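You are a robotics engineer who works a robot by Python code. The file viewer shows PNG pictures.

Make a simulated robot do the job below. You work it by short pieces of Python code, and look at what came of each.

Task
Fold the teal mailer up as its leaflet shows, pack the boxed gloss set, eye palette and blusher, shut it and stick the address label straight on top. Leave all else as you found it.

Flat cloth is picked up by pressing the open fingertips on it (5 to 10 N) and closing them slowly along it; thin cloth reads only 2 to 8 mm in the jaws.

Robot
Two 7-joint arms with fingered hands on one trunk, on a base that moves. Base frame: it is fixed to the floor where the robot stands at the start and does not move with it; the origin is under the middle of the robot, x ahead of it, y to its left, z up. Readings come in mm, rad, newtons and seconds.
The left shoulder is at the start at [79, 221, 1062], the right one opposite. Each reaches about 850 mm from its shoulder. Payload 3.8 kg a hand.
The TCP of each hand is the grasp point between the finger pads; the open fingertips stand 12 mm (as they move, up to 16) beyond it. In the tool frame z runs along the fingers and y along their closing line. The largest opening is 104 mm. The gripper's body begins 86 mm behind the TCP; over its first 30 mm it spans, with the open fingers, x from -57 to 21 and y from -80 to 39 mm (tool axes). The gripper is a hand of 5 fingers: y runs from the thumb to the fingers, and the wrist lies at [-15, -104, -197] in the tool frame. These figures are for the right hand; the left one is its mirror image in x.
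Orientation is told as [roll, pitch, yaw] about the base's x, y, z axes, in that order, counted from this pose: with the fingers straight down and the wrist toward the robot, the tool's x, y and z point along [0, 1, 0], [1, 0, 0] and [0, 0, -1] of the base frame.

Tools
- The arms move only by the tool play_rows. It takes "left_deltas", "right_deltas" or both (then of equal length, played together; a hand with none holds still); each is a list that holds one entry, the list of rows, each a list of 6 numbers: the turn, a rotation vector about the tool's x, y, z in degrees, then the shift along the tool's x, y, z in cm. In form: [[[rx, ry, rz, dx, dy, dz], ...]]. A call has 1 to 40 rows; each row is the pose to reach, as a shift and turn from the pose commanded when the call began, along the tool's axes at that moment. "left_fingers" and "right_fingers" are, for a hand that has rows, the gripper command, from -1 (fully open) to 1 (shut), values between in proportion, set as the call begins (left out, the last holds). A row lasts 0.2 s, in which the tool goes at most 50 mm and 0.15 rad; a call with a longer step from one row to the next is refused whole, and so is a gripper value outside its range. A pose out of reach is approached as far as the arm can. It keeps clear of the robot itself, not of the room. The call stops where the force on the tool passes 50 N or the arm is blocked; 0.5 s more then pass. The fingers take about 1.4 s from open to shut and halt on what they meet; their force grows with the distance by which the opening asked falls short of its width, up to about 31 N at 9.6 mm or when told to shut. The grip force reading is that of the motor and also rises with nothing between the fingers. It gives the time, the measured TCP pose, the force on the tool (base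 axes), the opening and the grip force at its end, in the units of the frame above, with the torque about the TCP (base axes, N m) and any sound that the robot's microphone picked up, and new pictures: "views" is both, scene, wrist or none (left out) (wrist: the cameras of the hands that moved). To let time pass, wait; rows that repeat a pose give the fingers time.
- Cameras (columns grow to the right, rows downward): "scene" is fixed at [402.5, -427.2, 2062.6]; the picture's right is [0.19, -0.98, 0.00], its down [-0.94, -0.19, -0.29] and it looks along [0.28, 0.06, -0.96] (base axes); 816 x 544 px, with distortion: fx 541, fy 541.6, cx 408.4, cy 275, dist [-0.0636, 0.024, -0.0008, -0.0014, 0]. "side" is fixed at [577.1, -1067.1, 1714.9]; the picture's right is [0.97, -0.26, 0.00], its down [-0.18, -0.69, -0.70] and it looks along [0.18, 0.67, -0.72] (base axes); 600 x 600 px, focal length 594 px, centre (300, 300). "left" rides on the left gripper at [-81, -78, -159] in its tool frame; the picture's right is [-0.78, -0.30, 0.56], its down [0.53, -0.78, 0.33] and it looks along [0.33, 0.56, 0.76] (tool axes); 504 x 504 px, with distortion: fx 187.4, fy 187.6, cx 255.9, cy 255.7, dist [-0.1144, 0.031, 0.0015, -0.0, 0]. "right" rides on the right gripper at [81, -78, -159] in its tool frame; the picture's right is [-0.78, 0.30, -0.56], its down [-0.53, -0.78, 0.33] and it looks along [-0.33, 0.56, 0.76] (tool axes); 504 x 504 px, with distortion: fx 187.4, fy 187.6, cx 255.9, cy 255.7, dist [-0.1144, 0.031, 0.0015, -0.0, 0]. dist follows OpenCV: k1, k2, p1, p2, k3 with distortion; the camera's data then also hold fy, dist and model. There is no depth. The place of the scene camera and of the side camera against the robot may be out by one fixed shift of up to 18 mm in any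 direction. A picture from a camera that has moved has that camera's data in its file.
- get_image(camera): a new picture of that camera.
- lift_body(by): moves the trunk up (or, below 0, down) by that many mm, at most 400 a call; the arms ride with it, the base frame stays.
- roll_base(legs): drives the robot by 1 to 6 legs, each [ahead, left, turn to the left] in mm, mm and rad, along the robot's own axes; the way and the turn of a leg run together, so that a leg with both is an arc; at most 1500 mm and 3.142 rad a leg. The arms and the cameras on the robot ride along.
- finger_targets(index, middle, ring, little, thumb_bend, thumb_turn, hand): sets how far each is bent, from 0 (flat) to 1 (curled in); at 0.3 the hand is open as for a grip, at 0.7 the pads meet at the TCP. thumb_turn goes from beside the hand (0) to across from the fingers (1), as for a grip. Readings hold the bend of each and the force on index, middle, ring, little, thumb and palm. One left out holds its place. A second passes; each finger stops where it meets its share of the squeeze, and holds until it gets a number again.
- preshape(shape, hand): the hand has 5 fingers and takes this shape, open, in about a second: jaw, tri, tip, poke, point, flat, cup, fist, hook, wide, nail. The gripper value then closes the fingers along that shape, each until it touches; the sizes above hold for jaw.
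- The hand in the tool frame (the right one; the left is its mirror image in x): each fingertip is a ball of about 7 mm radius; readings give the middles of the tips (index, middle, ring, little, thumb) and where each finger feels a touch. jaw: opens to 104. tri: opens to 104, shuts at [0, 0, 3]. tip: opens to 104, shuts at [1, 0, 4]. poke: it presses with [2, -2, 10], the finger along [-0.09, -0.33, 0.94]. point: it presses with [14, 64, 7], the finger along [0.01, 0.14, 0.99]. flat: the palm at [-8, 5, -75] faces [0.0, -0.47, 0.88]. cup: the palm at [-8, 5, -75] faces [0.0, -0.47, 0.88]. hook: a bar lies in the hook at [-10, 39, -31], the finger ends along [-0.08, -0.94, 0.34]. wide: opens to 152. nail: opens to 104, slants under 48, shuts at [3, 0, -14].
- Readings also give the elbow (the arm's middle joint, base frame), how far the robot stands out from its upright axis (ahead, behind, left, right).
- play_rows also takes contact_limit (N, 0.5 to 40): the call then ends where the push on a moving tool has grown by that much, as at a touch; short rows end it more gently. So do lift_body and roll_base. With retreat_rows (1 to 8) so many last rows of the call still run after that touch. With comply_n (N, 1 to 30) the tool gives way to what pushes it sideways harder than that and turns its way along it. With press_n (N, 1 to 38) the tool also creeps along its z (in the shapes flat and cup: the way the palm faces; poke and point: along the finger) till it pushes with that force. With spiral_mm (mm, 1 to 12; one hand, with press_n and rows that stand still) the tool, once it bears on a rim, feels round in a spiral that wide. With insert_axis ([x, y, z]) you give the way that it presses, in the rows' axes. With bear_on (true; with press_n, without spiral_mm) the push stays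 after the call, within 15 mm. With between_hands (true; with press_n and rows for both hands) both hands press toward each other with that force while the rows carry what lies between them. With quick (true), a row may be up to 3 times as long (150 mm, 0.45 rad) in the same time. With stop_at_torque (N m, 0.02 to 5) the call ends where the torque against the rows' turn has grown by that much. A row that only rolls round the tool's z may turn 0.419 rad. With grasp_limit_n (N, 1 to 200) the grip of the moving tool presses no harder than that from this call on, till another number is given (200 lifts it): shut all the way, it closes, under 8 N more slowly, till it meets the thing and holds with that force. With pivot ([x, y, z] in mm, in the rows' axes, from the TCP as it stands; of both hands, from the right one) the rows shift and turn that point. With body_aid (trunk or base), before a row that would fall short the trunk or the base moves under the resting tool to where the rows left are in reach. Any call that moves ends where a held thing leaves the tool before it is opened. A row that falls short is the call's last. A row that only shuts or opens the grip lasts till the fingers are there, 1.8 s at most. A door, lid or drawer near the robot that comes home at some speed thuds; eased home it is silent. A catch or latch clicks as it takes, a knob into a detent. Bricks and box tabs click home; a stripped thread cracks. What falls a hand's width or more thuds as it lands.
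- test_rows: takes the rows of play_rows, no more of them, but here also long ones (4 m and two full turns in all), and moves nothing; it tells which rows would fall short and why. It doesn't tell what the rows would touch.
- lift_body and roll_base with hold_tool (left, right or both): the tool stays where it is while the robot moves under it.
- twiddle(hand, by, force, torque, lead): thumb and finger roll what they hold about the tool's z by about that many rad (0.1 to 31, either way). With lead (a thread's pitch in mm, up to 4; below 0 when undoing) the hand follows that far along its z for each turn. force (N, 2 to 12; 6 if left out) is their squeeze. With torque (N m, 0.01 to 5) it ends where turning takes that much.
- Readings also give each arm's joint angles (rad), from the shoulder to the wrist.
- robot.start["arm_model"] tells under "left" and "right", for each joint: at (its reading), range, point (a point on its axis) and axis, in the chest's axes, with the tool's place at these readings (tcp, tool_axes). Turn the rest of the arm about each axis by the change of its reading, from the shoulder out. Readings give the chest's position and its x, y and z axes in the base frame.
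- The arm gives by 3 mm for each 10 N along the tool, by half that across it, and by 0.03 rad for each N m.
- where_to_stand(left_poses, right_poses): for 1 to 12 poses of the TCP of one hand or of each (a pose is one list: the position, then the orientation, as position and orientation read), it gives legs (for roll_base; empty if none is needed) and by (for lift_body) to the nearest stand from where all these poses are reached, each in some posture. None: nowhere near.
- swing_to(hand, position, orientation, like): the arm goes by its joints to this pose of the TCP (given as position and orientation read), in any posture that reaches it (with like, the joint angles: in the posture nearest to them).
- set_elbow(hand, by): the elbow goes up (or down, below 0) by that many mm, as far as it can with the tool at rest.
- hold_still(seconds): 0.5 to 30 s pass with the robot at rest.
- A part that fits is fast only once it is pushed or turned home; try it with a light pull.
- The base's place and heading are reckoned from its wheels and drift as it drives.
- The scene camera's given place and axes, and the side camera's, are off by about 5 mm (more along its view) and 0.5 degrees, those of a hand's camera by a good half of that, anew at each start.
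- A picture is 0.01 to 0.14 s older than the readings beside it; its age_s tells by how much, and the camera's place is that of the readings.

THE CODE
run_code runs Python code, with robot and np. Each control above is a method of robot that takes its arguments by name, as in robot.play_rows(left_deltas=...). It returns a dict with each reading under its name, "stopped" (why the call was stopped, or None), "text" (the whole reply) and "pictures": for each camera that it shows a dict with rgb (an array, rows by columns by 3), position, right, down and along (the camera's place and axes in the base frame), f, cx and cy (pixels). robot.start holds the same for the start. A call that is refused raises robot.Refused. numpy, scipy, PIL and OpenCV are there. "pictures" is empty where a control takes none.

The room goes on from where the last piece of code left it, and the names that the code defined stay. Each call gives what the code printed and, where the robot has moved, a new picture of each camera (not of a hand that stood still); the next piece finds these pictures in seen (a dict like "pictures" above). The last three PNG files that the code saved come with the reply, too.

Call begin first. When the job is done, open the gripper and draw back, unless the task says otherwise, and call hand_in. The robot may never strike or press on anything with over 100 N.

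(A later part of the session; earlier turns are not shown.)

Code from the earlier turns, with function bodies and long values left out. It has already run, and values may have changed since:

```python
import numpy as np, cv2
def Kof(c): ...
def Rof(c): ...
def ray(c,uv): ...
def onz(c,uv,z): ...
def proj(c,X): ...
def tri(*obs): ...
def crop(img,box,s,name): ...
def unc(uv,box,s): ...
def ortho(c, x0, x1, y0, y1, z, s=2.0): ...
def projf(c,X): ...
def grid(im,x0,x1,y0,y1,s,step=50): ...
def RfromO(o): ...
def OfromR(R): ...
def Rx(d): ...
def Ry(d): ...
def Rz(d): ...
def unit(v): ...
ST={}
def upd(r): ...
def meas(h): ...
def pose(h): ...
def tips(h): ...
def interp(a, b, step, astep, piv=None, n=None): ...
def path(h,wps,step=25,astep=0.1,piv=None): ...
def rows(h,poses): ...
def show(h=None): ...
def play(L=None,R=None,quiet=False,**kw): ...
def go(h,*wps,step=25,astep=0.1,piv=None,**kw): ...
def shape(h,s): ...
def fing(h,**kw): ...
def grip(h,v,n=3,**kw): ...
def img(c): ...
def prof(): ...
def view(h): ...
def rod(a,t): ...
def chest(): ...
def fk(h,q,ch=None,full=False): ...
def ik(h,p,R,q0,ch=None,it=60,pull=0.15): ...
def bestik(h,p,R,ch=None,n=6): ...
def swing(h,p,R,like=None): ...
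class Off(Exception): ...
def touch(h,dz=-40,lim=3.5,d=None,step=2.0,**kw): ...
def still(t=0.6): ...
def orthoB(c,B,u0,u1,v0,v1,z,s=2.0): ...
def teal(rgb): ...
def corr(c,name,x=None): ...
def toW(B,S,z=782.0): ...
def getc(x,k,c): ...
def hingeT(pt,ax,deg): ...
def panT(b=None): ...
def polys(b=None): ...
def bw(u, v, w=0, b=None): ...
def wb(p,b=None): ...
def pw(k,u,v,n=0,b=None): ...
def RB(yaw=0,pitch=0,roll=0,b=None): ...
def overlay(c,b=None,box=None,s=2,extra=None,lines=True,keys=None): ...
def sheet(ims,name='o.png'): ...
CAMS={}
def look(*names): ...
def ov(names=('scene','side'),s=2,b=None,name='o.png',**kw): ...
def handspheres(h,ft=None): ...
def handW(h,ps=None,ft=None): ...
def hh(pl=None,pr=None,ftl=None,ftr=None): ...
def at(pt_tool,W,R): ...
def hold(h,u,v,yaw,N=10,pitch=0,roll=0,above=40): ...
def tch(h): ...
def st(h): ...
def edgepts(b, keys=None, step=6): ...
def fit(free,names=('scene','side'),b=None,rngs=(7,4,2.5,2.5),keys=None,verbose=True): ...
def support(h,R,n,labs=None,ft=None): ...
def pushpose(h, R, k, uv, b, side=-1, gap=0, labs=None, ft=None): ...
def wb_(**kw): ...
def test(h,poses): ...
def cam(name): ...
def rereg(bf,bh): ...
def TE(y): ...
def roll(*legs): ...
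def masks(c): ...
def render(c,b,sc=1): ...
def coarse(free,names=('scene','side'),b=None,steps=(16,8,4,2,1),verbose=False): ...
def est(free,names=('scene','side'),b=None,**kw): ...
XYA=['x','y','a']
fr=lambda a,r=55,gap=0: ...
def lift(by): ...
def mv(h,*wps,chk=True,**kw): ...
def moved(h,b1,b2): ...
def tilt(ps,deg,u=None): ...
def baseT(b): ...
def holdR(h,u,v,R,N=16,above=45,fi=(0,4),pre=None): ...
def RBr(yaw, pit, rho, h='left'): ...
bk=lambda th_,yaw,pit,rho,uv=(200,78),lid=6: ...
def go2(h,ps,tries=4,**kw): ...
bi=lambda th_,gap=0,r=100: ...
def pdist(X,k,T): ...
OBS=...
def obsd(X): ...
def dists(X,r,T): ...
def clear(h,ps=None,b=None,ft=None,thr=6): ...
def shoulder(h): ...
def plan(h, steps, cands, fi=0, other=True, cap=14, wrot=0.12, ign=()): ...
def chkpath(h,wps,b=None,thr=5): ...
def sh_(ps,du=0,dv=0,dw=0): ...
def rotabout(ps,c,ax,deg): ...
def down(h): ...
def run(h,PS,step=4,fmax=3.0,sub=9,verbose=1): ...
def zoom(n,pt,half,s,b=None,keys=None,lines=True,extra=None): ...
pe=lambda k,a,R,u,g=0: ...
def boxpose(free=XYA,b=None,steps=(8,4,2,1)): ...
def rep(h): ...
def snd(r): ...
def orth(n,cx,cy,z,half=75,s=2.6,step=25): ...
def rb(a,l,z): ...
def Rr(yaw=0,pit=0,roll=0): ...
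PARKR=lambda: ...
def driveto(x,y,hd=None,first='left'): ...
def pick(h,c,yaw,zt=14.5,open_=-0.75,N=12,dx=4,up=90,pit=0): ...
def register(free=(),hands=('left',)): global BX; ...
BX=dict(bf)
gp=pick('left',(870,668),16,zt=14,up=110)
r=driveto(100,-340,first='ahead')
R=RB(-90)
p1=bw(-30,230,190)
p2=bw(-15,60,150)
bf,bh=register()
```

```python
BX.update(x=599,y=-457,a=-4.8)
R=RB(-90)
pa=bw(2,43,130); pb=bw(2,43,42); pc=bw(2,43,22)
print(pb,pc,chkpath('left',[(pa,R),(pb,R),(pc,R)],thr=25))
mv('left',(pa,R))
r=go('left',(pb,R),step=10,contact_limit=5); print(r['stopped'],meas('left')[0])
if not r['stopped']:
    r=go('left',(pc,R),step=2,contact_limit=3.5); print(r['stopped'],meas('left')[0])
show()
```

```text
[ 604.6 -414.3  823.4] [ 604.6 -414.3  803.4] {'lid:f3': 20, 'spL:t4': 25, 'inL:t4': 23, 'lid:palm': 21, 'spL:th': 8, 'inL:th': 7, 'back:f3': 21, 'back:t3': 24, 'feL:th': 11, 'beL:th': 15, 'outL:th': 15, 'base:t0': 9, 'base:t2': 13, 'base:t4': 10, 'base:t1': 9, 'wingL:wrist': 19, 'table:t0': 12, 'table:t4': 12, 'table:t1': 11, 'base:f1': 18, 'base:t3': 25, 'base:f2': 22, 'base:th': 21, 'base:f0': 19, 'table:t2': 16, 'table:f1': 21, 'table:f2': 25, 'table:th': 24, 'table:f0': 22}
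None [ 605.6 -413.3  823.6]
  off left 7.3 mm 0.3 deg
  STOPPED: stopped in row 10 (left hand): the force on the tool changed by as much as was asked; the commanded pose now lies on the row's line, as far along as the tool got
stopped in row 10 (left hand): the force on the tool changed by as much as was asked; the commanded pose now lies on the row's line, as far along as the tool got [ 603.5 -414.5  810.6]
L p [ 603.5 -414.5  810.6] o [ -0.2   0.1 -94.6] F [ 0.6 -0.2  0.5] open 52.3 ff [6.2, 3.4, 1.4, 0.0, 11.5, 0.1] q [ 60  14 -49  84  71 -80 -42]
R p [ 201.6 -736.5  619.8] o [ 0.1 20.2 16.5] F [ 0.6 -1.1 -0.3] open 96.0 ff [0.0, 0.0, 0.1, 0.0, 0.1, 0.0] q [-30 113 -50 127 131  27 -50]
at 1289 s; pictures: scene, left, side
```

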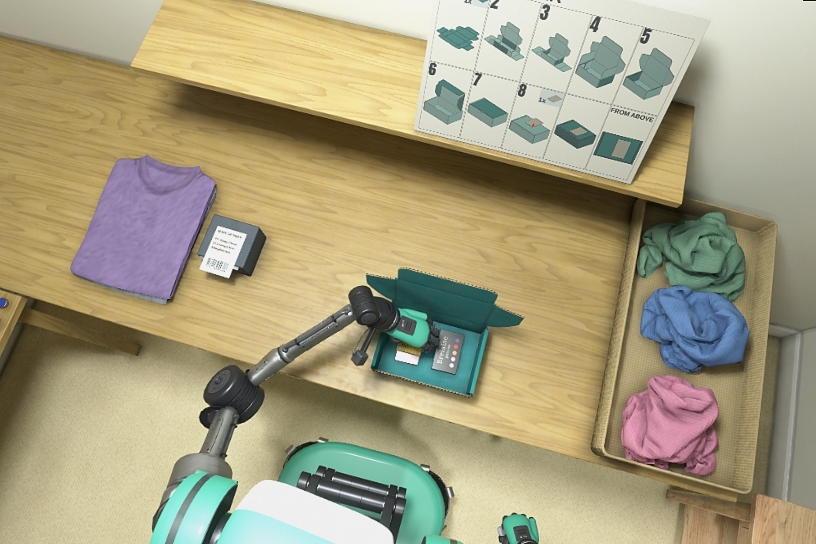

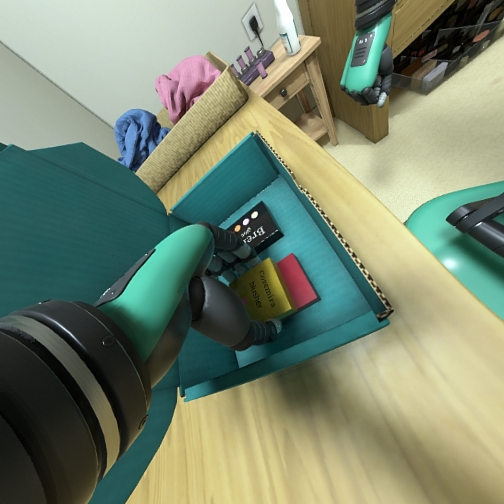

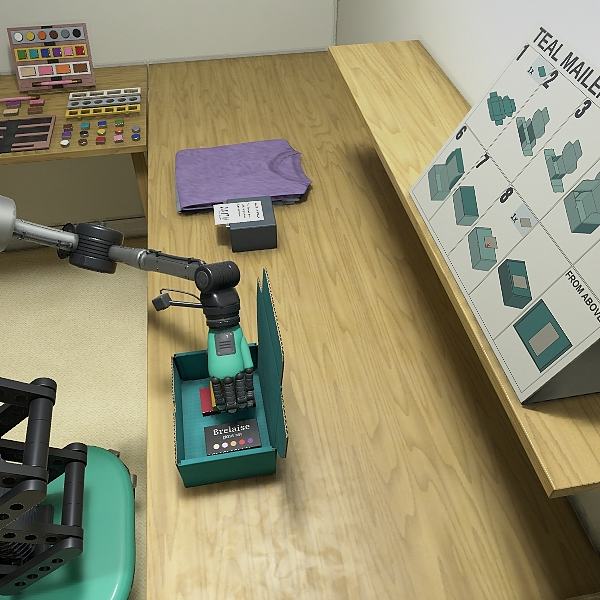

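```python
p,R=pose('left'); print(p)
go('left',(np.array([604,-414.4,809.6]),R),step=2)
still(); st('left')
r=grip('left',-0.3,6); st('left')
p,R=pose('left')
r=go('left',(p+[0,0,30],R),step=5,contact_limit=5); print(r['stopped'])
mv('left',(bw(-10,45,150),R),(bw(-40,200,190),R))
show()
look('scene','side','left')
zoom('scene',bw(0,0,80),100,4,BX,lines=False).save('b.png')
```

```text
[ 603.5 -414.5  810.6]
L tips [[-4.3, 9.9, 24.8], [0.2, 77.2, 26.3]] F [0.7 0.4 3.5] ff [6.2, 3.5, 1.5, 0.0, 11.6, 0.1] touch {0: array([-5.5, 14.8, 25.3]), 1: array([12.1, 15. , 24.8]), 2: array([28.8, 14.5, 29.6]), 4: array([ 0.6, 72.6, 26.1])}
L tips [[-4.8, 3.0, 24.1], [0.7, 84.5, 25.2]] F [-0.2  0.6 -0.1] ff [0.1, 0.0, 0.1, 0.0, 0.0, 0.0] touch {0: array([-5.2, 14.1, 24.2]), 1: array([12.3, 14.3, 23.7]), 2: array([29.1, 13.8, 28.4]), 4: array([ 0.9, 72. , 25.1])}
None
L p [ 578.7 -252.9  971.9] o [ -0.1   0.  -94.7] F [-0.8  0.1  0.2] open 67.1 ff [0.0, 0.0, 0.0, 0.0, 0.0, 0.1] q [  64   34  -29  103   89 -102  -36]
R p [ 201.7 -736.5  619.9] o [ 0.1 20.1 16.5] F [-0.3  0.8  0. ] open 96.0 ff [0.0, 0.1, 0.0, 0.0, 0.1, 0.0] q [-30 113 -50 127 131  27 -50]
at 1296 s; pictures: scene, left, side, b.png
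```

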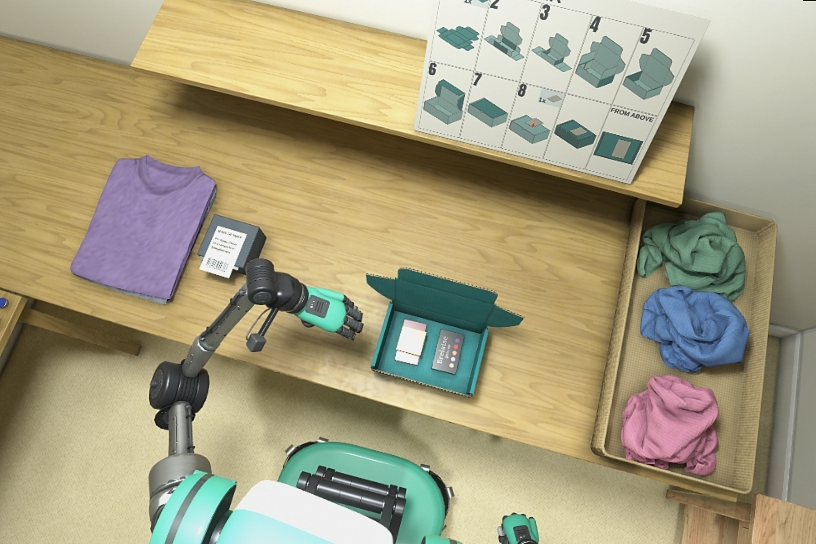

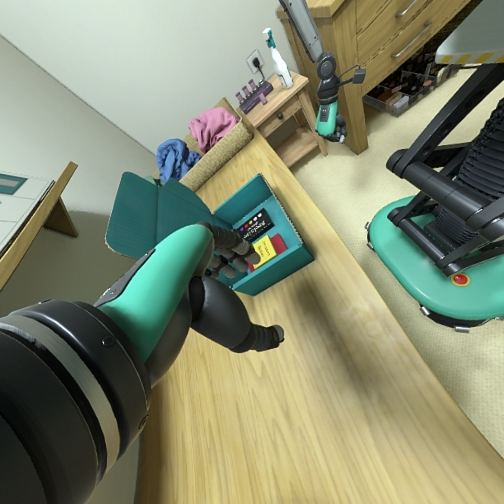

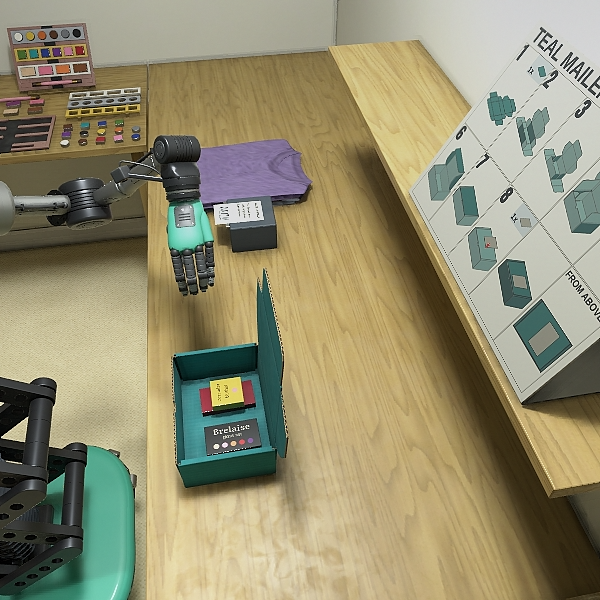

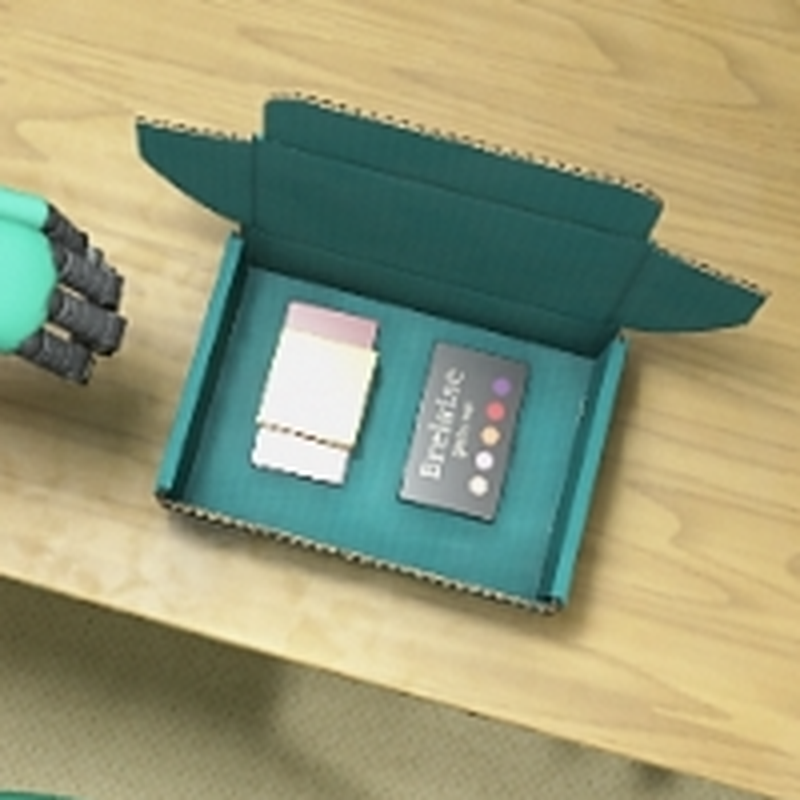

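```python
W=PARKR()[::-1][1:]+[(rb(400,-300,980),Rr(50,-5))]
print([np.round(w[0]) for w in W], chkpath('right',W,thr=40))
print(test('right',path('right',W,60,0.25)).split('\n')[0])
mv('right',*W)
mv('left',(rb(400,300,980),Rr(-50,-5)))
show(); print(ST['chest_position'] if 'chest_position' in ST else [k for k in ST])
```

```text
[array([ 313., -744.,  700.]), array([ 404., -729.,  850.]), array([ 479., -654.,  980.])] {'table:f3': 30, 'table:palm': 24, 'table:f2': 34, 'table:f1': 39}
every row is in reach
L p [511.8 -52.6 980.4] o [  0.   -5.4 -53.5] F [-0.1  0.4 -0.9] open 67.1 ff [0.0, 0.1, 0.0, 0.0, 0.1, 0.1] q [ 11  55  30 127  93 -94 -21]
R p [ 477.1 -652.6  981.8] o [-0.1 -5.  46.6] F [-0.4 -0.2  0.8] open 96.0 ff [0.0, 0.0, 0.1, 0.0, 0.0, 0.0] q [ 51 114 -37 128 134 -48 -40]
['stopped', 'text', 'clock', 'left_position', 'left_orientation', 'left_wrist_force', 'left_ft_torque', 'left_opening', 'left_gripper_force', 'left_shape', 'left_bend', 'left_finger forces', 'left_fingertips', 'left_joint angles', 'left_elbow', 'right_position', 'right_orientation', 'right_wrist_force', 'right_ft_torque', 'right_opening', 'right_gripper_force', 'right_shape', 'right_bend', 'right_finger forces', 'right_fingertips', 'right_joint angles', 'right_elbow', 'trunk travel left (down, up)', 'robot x, y, heading', 'stands out', 'chest position', 'chest axes', 'arm_model', "right joints allow a turn about the tool's z of", "left joints allow a turn about the tool's z of", 'left_mean force', 'right_mean force', 'left_touch', 'stopped in row 2 (left hand)', 'left hand out of reach, approached as far as the arm can', 'right hand out of reach, approached as far as the arm can', 'right_touch', 'stopped in row 3 (right hand)', 'stopped in row 3 (left hand)', 'stopped in row 10 (left hand)',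 'stopped in row 8 (left hand)', 'left_still pressing with', 'stopped in row 9 (right hand)', 'stopped in row 12 (right hand)', 'stopped in row 8 (right hand)', 'stopped in row 9 (left hand)', 'stopped in row 10 (right hand)', 'stopped in row 6 (left hand)', 'stopped in row 7 (right hand)', 'right_still pressing with', 'stopped in row 5 (left hand)', 'stopped in row 4 (left hand)', 'heard', 'stopped in row 5 (right hand)', 'stopped in row 16 (left hand)', 'stopped in row 19 (left hand)']
at 1303 s; pictures: scene, right, left, side
```

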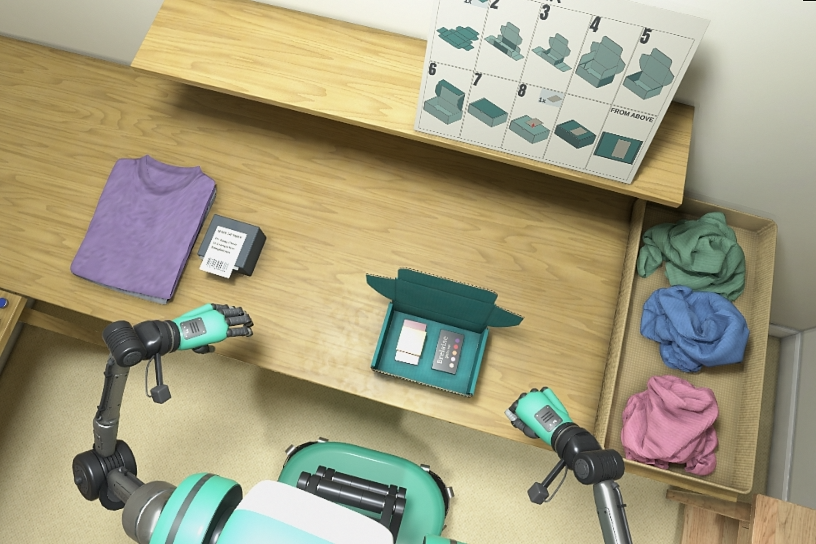

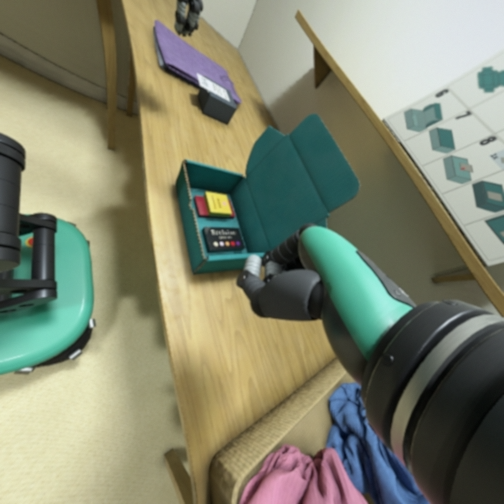

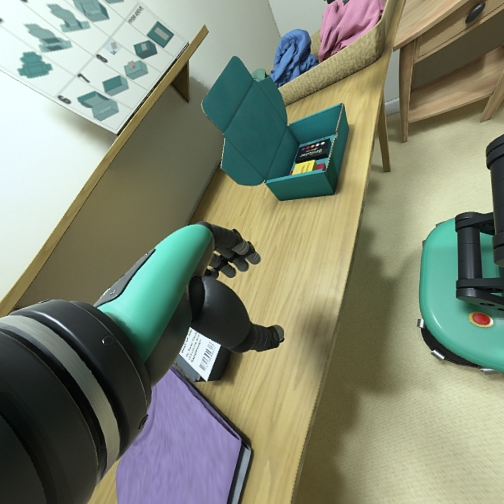

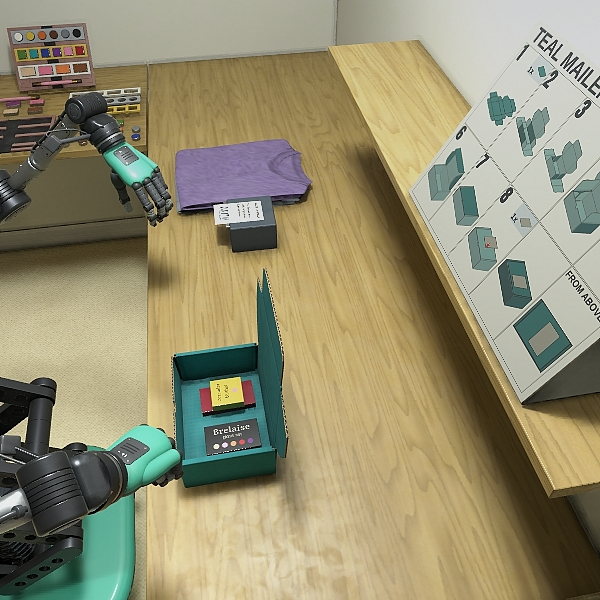

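```python
print(ST['right_elbow'],ST['left_elbow'],ST['chest position'],ST['trunk travel left (down, up)'])
driveto(90,-420)
shape('left','point'); shape('right','tip'); grip('right',1,8,grasp_limit_n=12)
mv('left',(bw(-90,260,170),RB(-60,-10)))
mv('right',(bw(-90,-200,170),RB(60,-10)))
look('scene','side','left','right')
bf=fit(XYA+['lid','tuck','wingL','wingR'],b=coarse(XYA,steps=(4,2,1)),rngs=(5,3,2.5))
bh=fit(XYA,('left','right'),b=coarse(XYA,('left','right'),b=bf,steps=(4,2,1)),rngs=(6,4,2.5))
for n in('left','right'): fit(XYA,(n,),b=bh,rngs=(4,2.5))
show()
sheet([zoom(n,bw(30,0,120),130,3,bh) for n in('left','right')],'a.png')
```

```text
[86.0, -826.3, 1199.9] [217.6, 130.2, 947.8] [125.6, -333.0, 1110.5] [-186.0, 271.0]
roll None [92.4, -420.2, -0.056]
fit {'x': 597.3, 'y': -454.0, 'a': -4.7, 'lid': (-3.4, 4), 'tuck': (0.5, 83), 'wingL': (-1.7, 45), 'wingR': (1.3, 51)} n 548 med 0.29
fit {'x': 595.7, 'y': -461.4, 'a': -5.3} n 329 med 0.28
fit {'x': 595.9, 'y': -461.7, 'a': -4.3} n 201 med 0.25
fit {'x': 595.0, 'y': -459.5, 'a': -6.3} n 159 med 0.31
L p [ 531.9 -190.3  949.7] o [  0.2 -10.2 -64.4] F [-0.6 -0.4 -0.2] open 0.1 ff [0.0, 0.0, 0.0, 0.0, 0.1, 0.0] q [ 17  54  17 124  94 -87 -30]
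R p [ 492.2 -649.4  953.1] o [ 0.2 -9.8 55.2] F [-0.6  0.2  0.1] open 0.0 ff [0.0, 0.0, 0.0, 0.1, 0.1, 0.1] q [ 40  96 -25 132 116 -46 -28]
at 1320 s; pictures: scene, right, left, side, a.png
```

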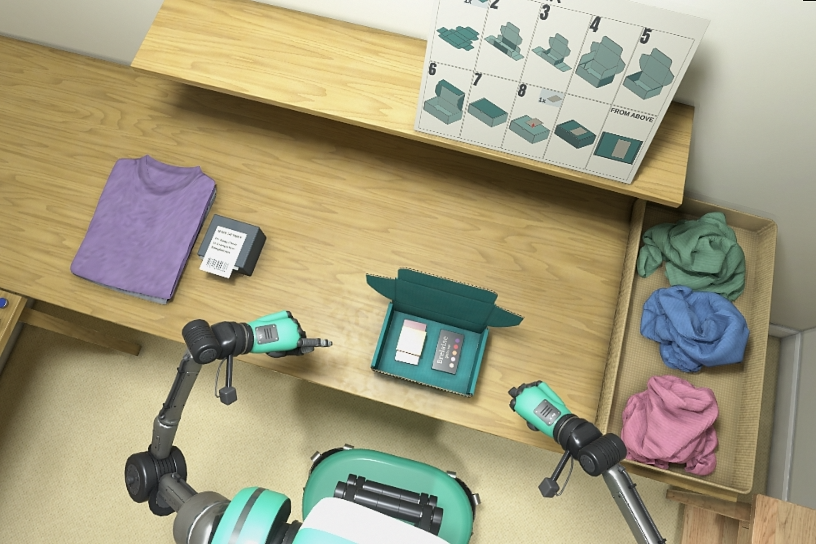

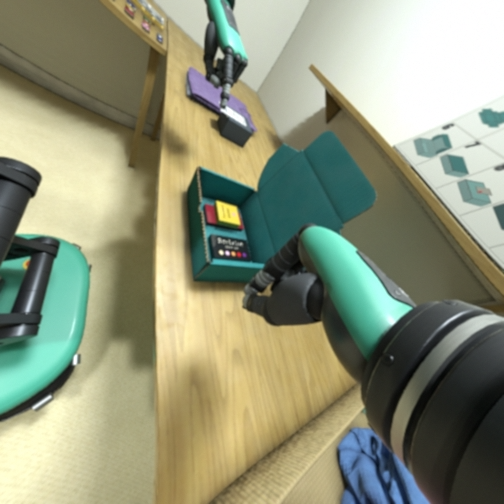

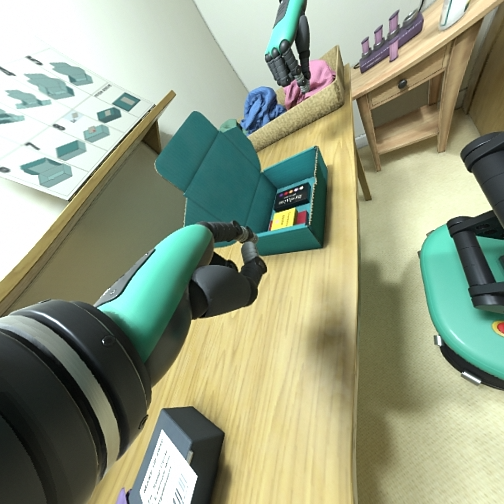

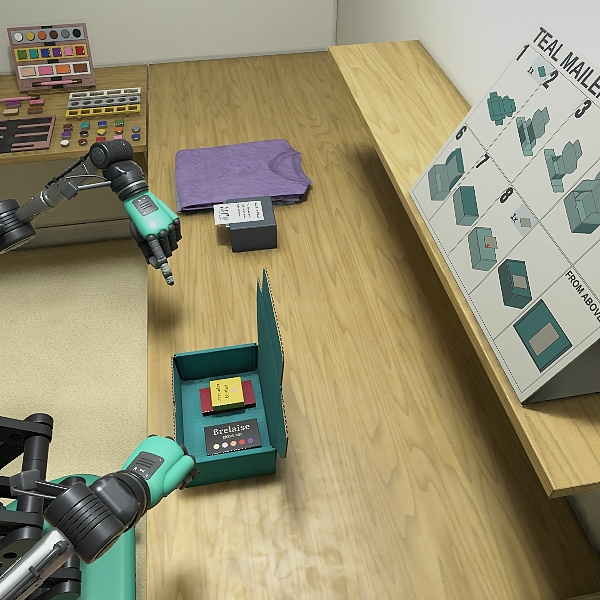

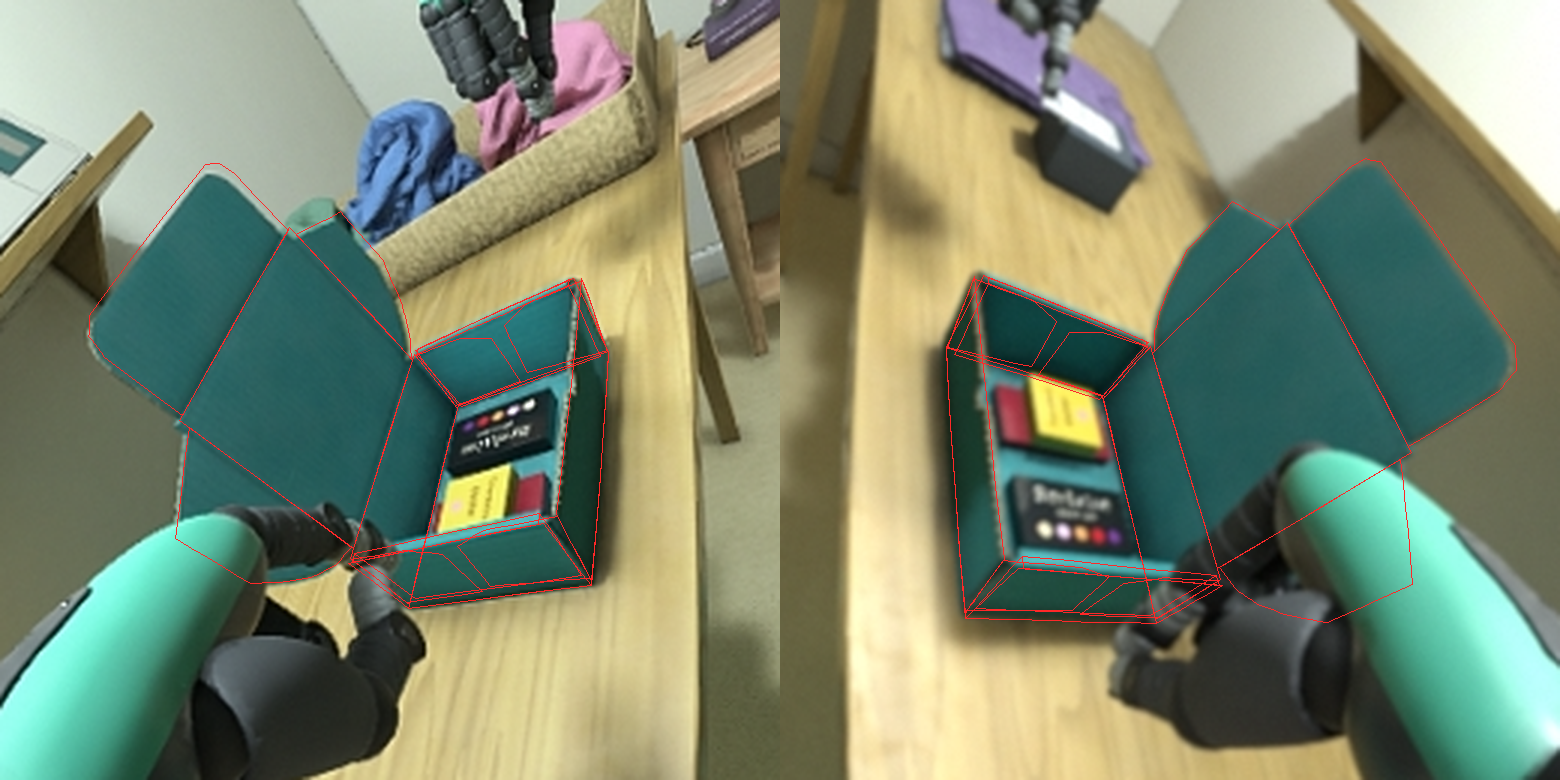

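```python
bh['a']=-5.1
rereg(bf,bh); BX=dict(bh)
look('scene','side')
ims=[]
for n in('scene','side'):
    for h in('left','right'):
        ims.append(zoom(n,tips(h)[0],22,9,BX,lines=False,extra=tips(h)[[0,4]]))
sheet(ims,'a.png')
print(BX)
```

```text
drift -1.6 -7.4 -0.4
{'x': 595.6956645869702, 'y': -461.35766673186424, 'a': -5.1, 'front': 84.5927287559257, 'back': 89.44238764200354, 'lid': -3.4093839520885973, 'tuck': 0.5348202523088808, 'feL': 90, 'beL': 90, 'outL': 89, 'spL': 90, 'inL': 90, 'wingL': -1.7107525300940851, 'feR': 90, 'beR': 90, 'outR': 89, 'spR': 90, 'inR': 91, 'wingR': 1.2853982310572007}
at 1323 s; pictures: a.png
```

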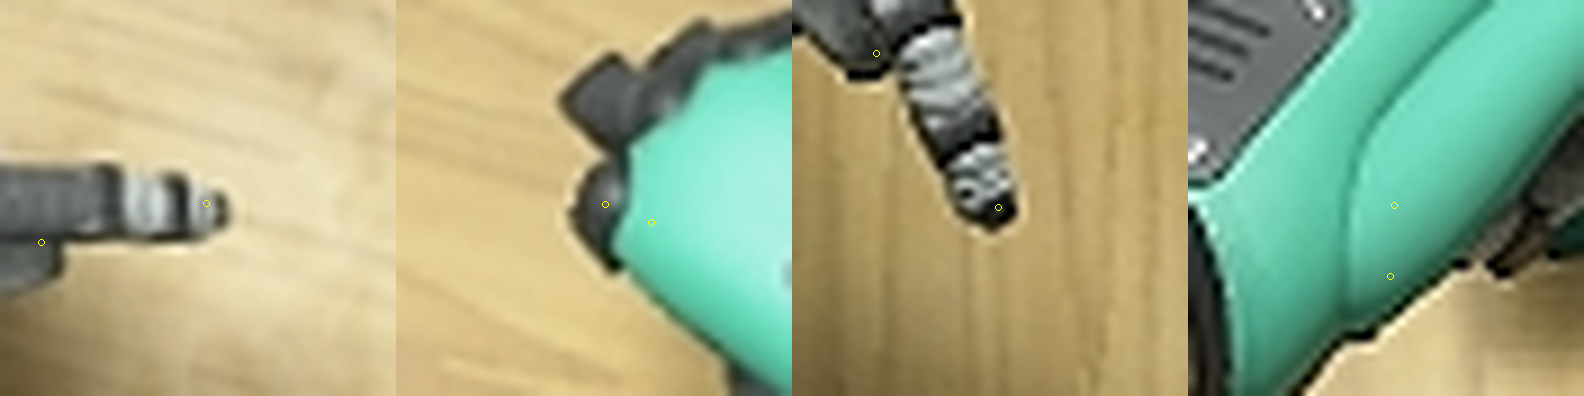

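```python
BX['x']+=1.5
def setitems():
    OBS['gloss']=(bw(8,-40,11),[48,29,10]); OBS['pal']=(bw(8,45,7.5),[51,28,7]); OBS['blush']=(bw(6,44,23),[29,29,10])
setitems()
def holdsearch(h,b=None,us=(-60,-55,-50,-45),vs=(-20,-10,0,3,10),yaws=range(20,101,10),pits=(-10,0,10,20),rolls=(-20,-10,0,10,20),n=8):
    o,lab=handspheres(h); T=panT(b); res=[]; ft=np.array(ST[h+'_fingertips']); sg=1 if h=='right' else -1
    for yaw in yaws:
      for pit in pits:
        for rl in rolls:
            R=RB(sg*yaw,pit,sg*rl); low=(ft[[0,4]]@R.T)[:,2].min()
            ps=[bw(u,-sg*v*-1,8.2-low) for u in us for v in vs]
            X=np.vstack([p+o[:,:3]@R.T for p in ps]); r=np.tile(o[:,3],len(ps)); D=dists(X,r,T)
            d=np.min([v for k,v in D.items() if k not in('base','table')],0).reshape(len(ps),-1).min(1)
            i=d.argmax(); res.append((round(d[i]-0.08*(abs(pit)+abs(rl)),1),round(d[i],1),sg*yaw,pit,sg*rl,np.round(wb(ps[i])).tolist()))
    res.sort(reverse=True); return res[:n]
for x in holdsearch('right',vs=(-70,-50,-30,-10,0,3),us=(-58,-54,-50,-40,-20),yaws=range(0,101,15)): print(x)
print(ST['right_fingertips'],ST['left_fingertips'])
```

```text
(np.float64(6.9), np.float64(8.5), 75, 0, 20, [-58.0, -50.0, 12.0])
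(np.float64(6.5), np.float64(7.3), 90, 0, 10, [-58.0, -50.0, 12.0])
(np.float64(6.0), np.float64(6.8), 75, 0, 10, [-54.0, -10.0, 12.0])
(np.float64(5.8), np.float64(7.4), 90, 10, 10, [-58.0, -50.0, 12.0])
(np.float64(5.7), np.float64(8.1), 75, -10, 20, [-58.0, -10.0, 14.0])
(np.float64(5.7), np.float64(7.3), 90, 20, 0, [-54.0, -70.0, 13.0])
(np.float64(5.7), np.float64(7.3), 90, -10, 10, [-58.0, -30.0, 14.0])
(np.float64(4.5), np.float64(4.5), 90, 0, 0, [-54.0, 3.0, 12.0])
[[2.0, 1.8, 4.0], [-8.8, -3.7, -46.8], [-25.4, -7.2, -54.9], [-35.8, -7.9, -62.2], [-2.6, -8.6, 3.5]] [[-14.5, 62.8, -0.1], [8.8, -6.7, -58.2], [24.9, -9.5, -62.5], [37.3, -9.3, -66.4], [-17.6, 30.8, -26.4]]
at 1323 s; pictures: none, as the robot has not moved
```

```python
RH=RB(75,0,20)
ft=np.array(ST['right_fingertips']); low=(ft[[0,4]]@RH.T)[:,2].min()
W=[(bw(-58,-50,130-low),RH),(bw(-58,-50,45-low),RH),(bw(-58,-50,9-low),RH)]
print(chkpath('right',W,thr=9))
holdR('right',-57,-50,RH,N=14,pre=130)
cands=[(y,p,r) for y in range(-120,-29,15) for p in(-20,-35,-50,-65) for r in(-20,0,20)]
angs=[0,0,15,30,45,60,75,90,105,115,124]
steps=[(wb_(wingL=a),'wingL',(233,160),-1,14 if i==0 else 0) for i,a in enumerate(angs)]
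PS=plan('left',steps,cands,ign=('base',))
```

```text
{'base:t0': 1, 'base:t4': 0, 'gloss:f0': 9, 'table:t0': 4, 'table:t4': 3}
R tips [[-62.3, -54.8, 12.7], [-50.4, -50.7, 10.1]] F [-2.9 -1.9 13.1] ff [0.0, 0.0, 0.0, 0.0, 27.1, 0.0] touch {4: array([-51.1, -52.1,   7.9])}
0 (-60, -20, -20) {} hh 213 ik 0 30
0 (-60, -20, -20) {'wingL:f0': 0} hh 208 ik 0 32
15 (-60, -20, -20) {'wingL:f0': 2} hh 202 ik 0 34
30 (-60, -20, -20) {'wingL:f0': 3} hh 194 ik 0 35
45 (-60, -20, -20) {'wingL:f0': 4} hh 184 ik 0 37
60 (-60, -20, -20) {'wingL:f0': 5} hh 172 ik 0 38
75 (-60, -20, -20) {'wingL:f0': 6} hh 160 ik 0 40
90 (-60, -20, -20) {'wingL:f0': 6} hh 146 ik 0 41
105 (-60, -20, -20) {'wingL:f0': 5} hh 134 ik 0 42
115 (-60, -20, -20) {'wingL:f0': 5} hh 127 ik 0 43
124 (-60, -20, -20) {'wingL:f0': 4} hh 122 ik 0 43
at 1334 s; pictures: scene, right, side
```

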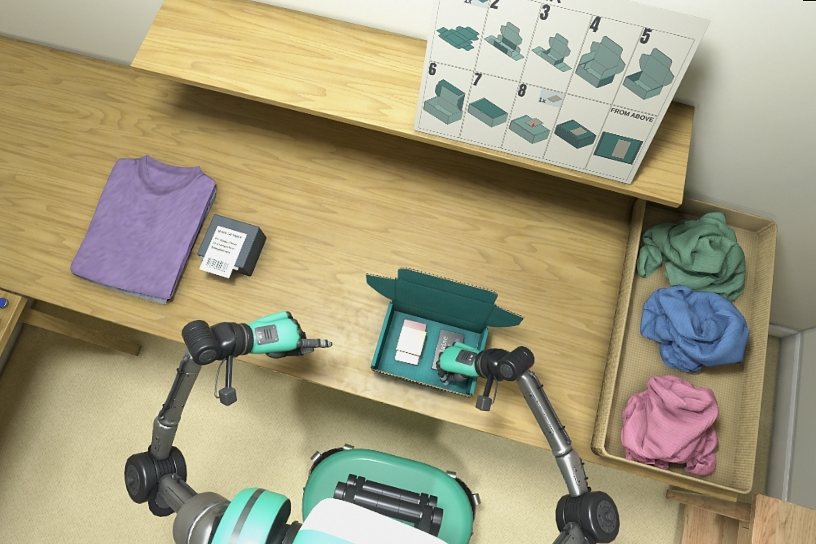

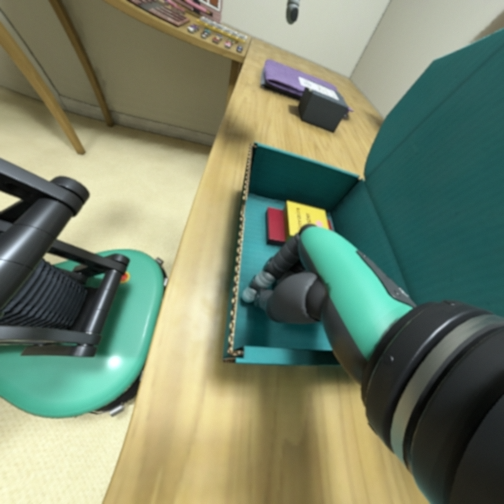

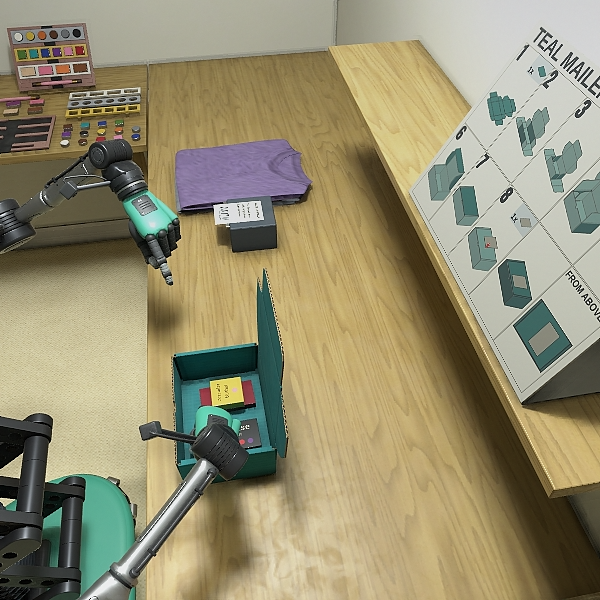

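```python
look('scene','side','right')
still(); st('right')
sheet([zoom('right',bw(-40,-40,10),50,8,BX,lines=False),zoom('scene',bw(-20,-30,20),50,8,BX,lines=False)],'a.png')
W=[sh_(PS[0],-120,70,20),sh_(PS[0],0,60,20),PS[0]]
print(chkpath('left',W,thr=12))
```

```text
R tips [[-62.3, -54.9, 12.7], [-50.4, -50.8, 10.1]] F [-3.  -2.3 14.2] ff [0.0, 0.0, 0.0, 0.0, 26.9, 0.0] touch {4: array([-50.7, -52.1,   8.2])}
{'wingL:t0': 12}
at 1335 s; pictures: scene, side, a.png
```

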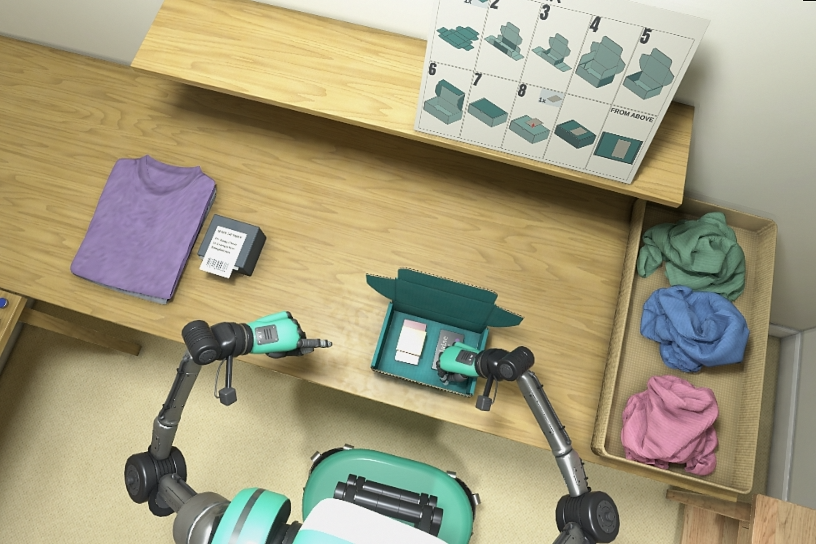

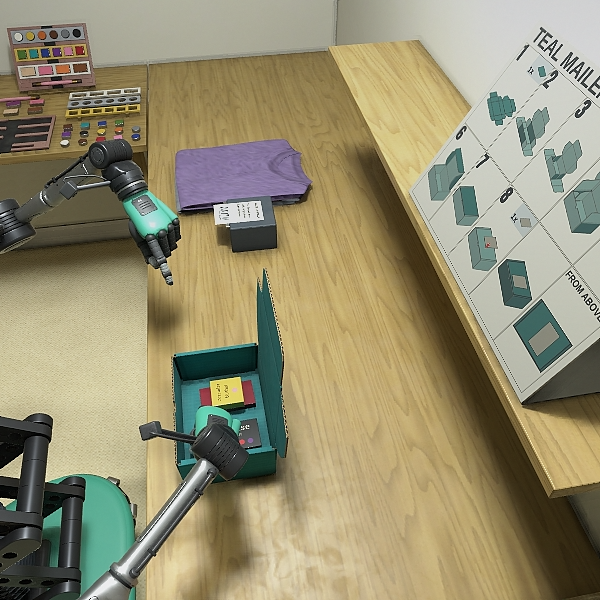

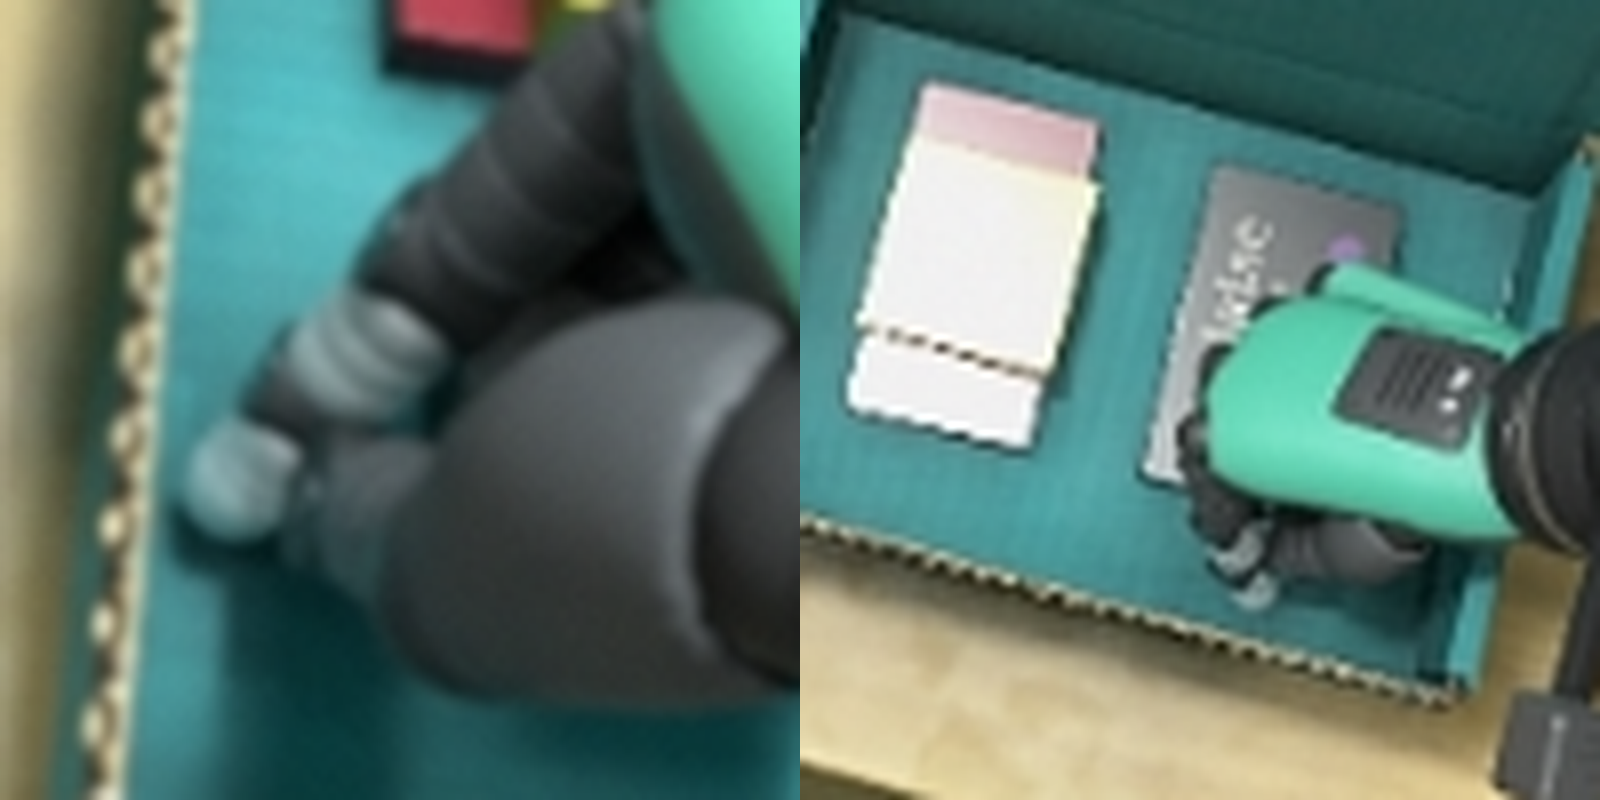

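```python
mv('left',*W)
ok=run('left',PS[1:8],fmax=3.0)
look('scene','side')
b=est(['lid','wingL'],b=wb_(wingL=90)); b=fit(XYA+['lid','wingL'],b=b,rngs=(3,2.5))
sheet([zoom('scene',bw(30,0,120),110,3.5,b),zoom('side',bw(30,0,120),130,3,b)],'a.png'); st('left'); st('right')
```

```text
[ 94. 160. 153.] {} 
  [ 81. 159. 155.] {0: (0.9, [74, 159, 155])} 
  [ 65. 156. 157.] {0: (1.6, [60, 156, 156])} 
  [ 53. 150. 158.] {0: (1.9, [47, 151, 157])} 
  [ 43. 142. 157.] {0: (3.1, [39, 137, 157])} ('F', array([ 3. ,  2.3, -0.4]))
HALT
fit {'lid': (16.0, 3), 'wingL': (154.2, 5)} n 331 med 0.34
fit {'x': 595.6, 'y': -461.1, 'a': -5.1, 'lid': (15.6, 6), 'wingL': (155.2, 8)} n 348 med 0.26
L tips [[43.4, 141.9, 157.2], [27.7, 178.8, 171.7]] F [ 3.   2.3 -0.4] ff [3.1, 0.0, 0.1, 0.0, 0.0, 0.0] touch {0: array([ 39. , 137.2, 156.7])}
R tips [[-61.7, -56.0, 12.6], [-50.1, -50.8, 10.0]] F [-1.9 -2.6 13.9] ff [0.0, 0.0, 0.1, 0.0, 26.0, 0.1] touch {4: array([-50.3, -52.5,   8.8])}
at 1347 s; pictures: scene, left, side, a.png
```

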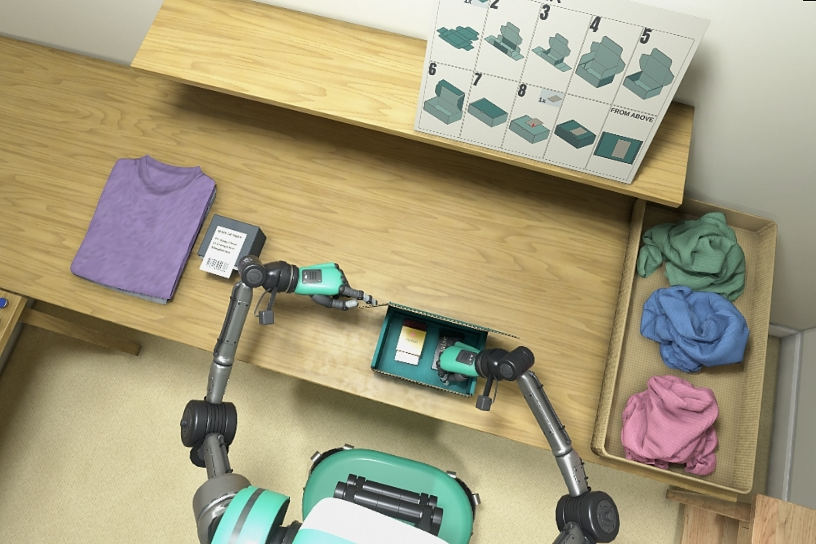

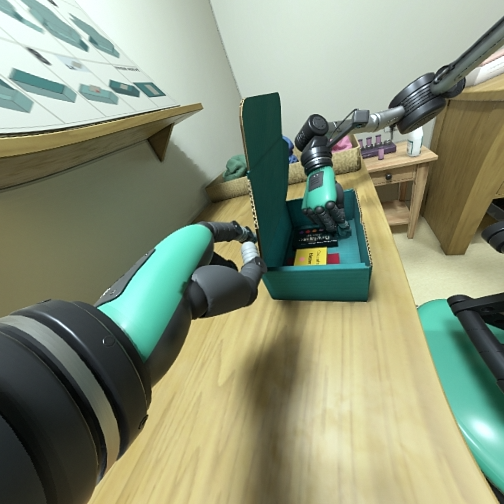

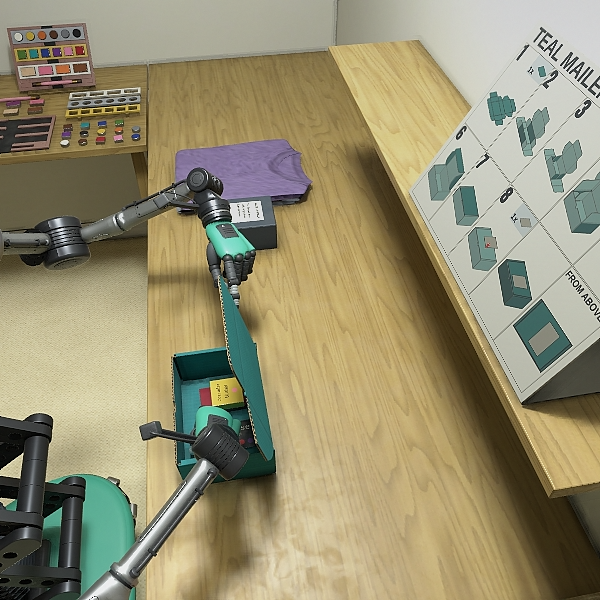

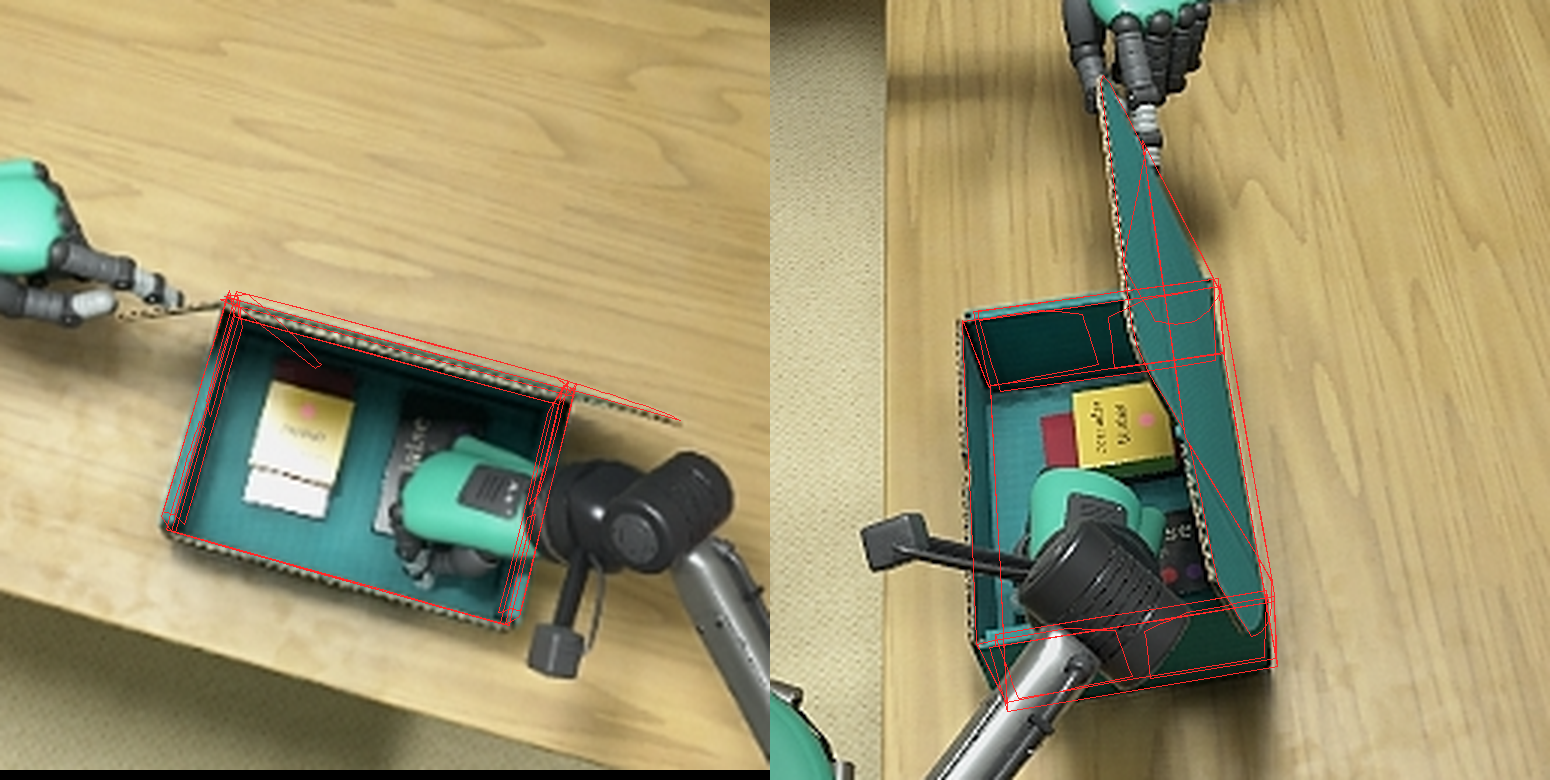

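```python
p0=pose('left')
go2('left',sh_(p0,25,15,-5),step=5); go2('left',sh_(p0,55,30,-8),step=6)
st('left')
look('scene','side','left')
b=est(['lid','wingL'],b=wb_(lid=5,wingL=8)); b=fit(['lid','wingL','wingR','tuck'],b=b,rngs=(3,2.5))
sheet([zoom('scene',bw(30,0,120),110,3.5,b),zoom('side',bw(30,0,120),130,3,b)],'a.png')
```

```text
L tips [[95.0, 171.3, 148.8], [80.7, 207.3, 162.1]] F [ 0.9 -0.5  0.8] ff [0.0, 0.1, 0.0, 0.1, 0.1, 0.0] touch {0: array([ 87.5, 170.6, 147.8])}
fit {'lid': (6.8, 0), 'wingL': (13.7, 12)} n 370 med 0.28
fit {'lid': (7.4, 0), 'wingL': (12.3, 13), 'wingR': (5.0, 19), 'tuck': (-1.4, 35)} n 388 med 0.28
at 1350 s; pictures: scene, left, side, a.png
```

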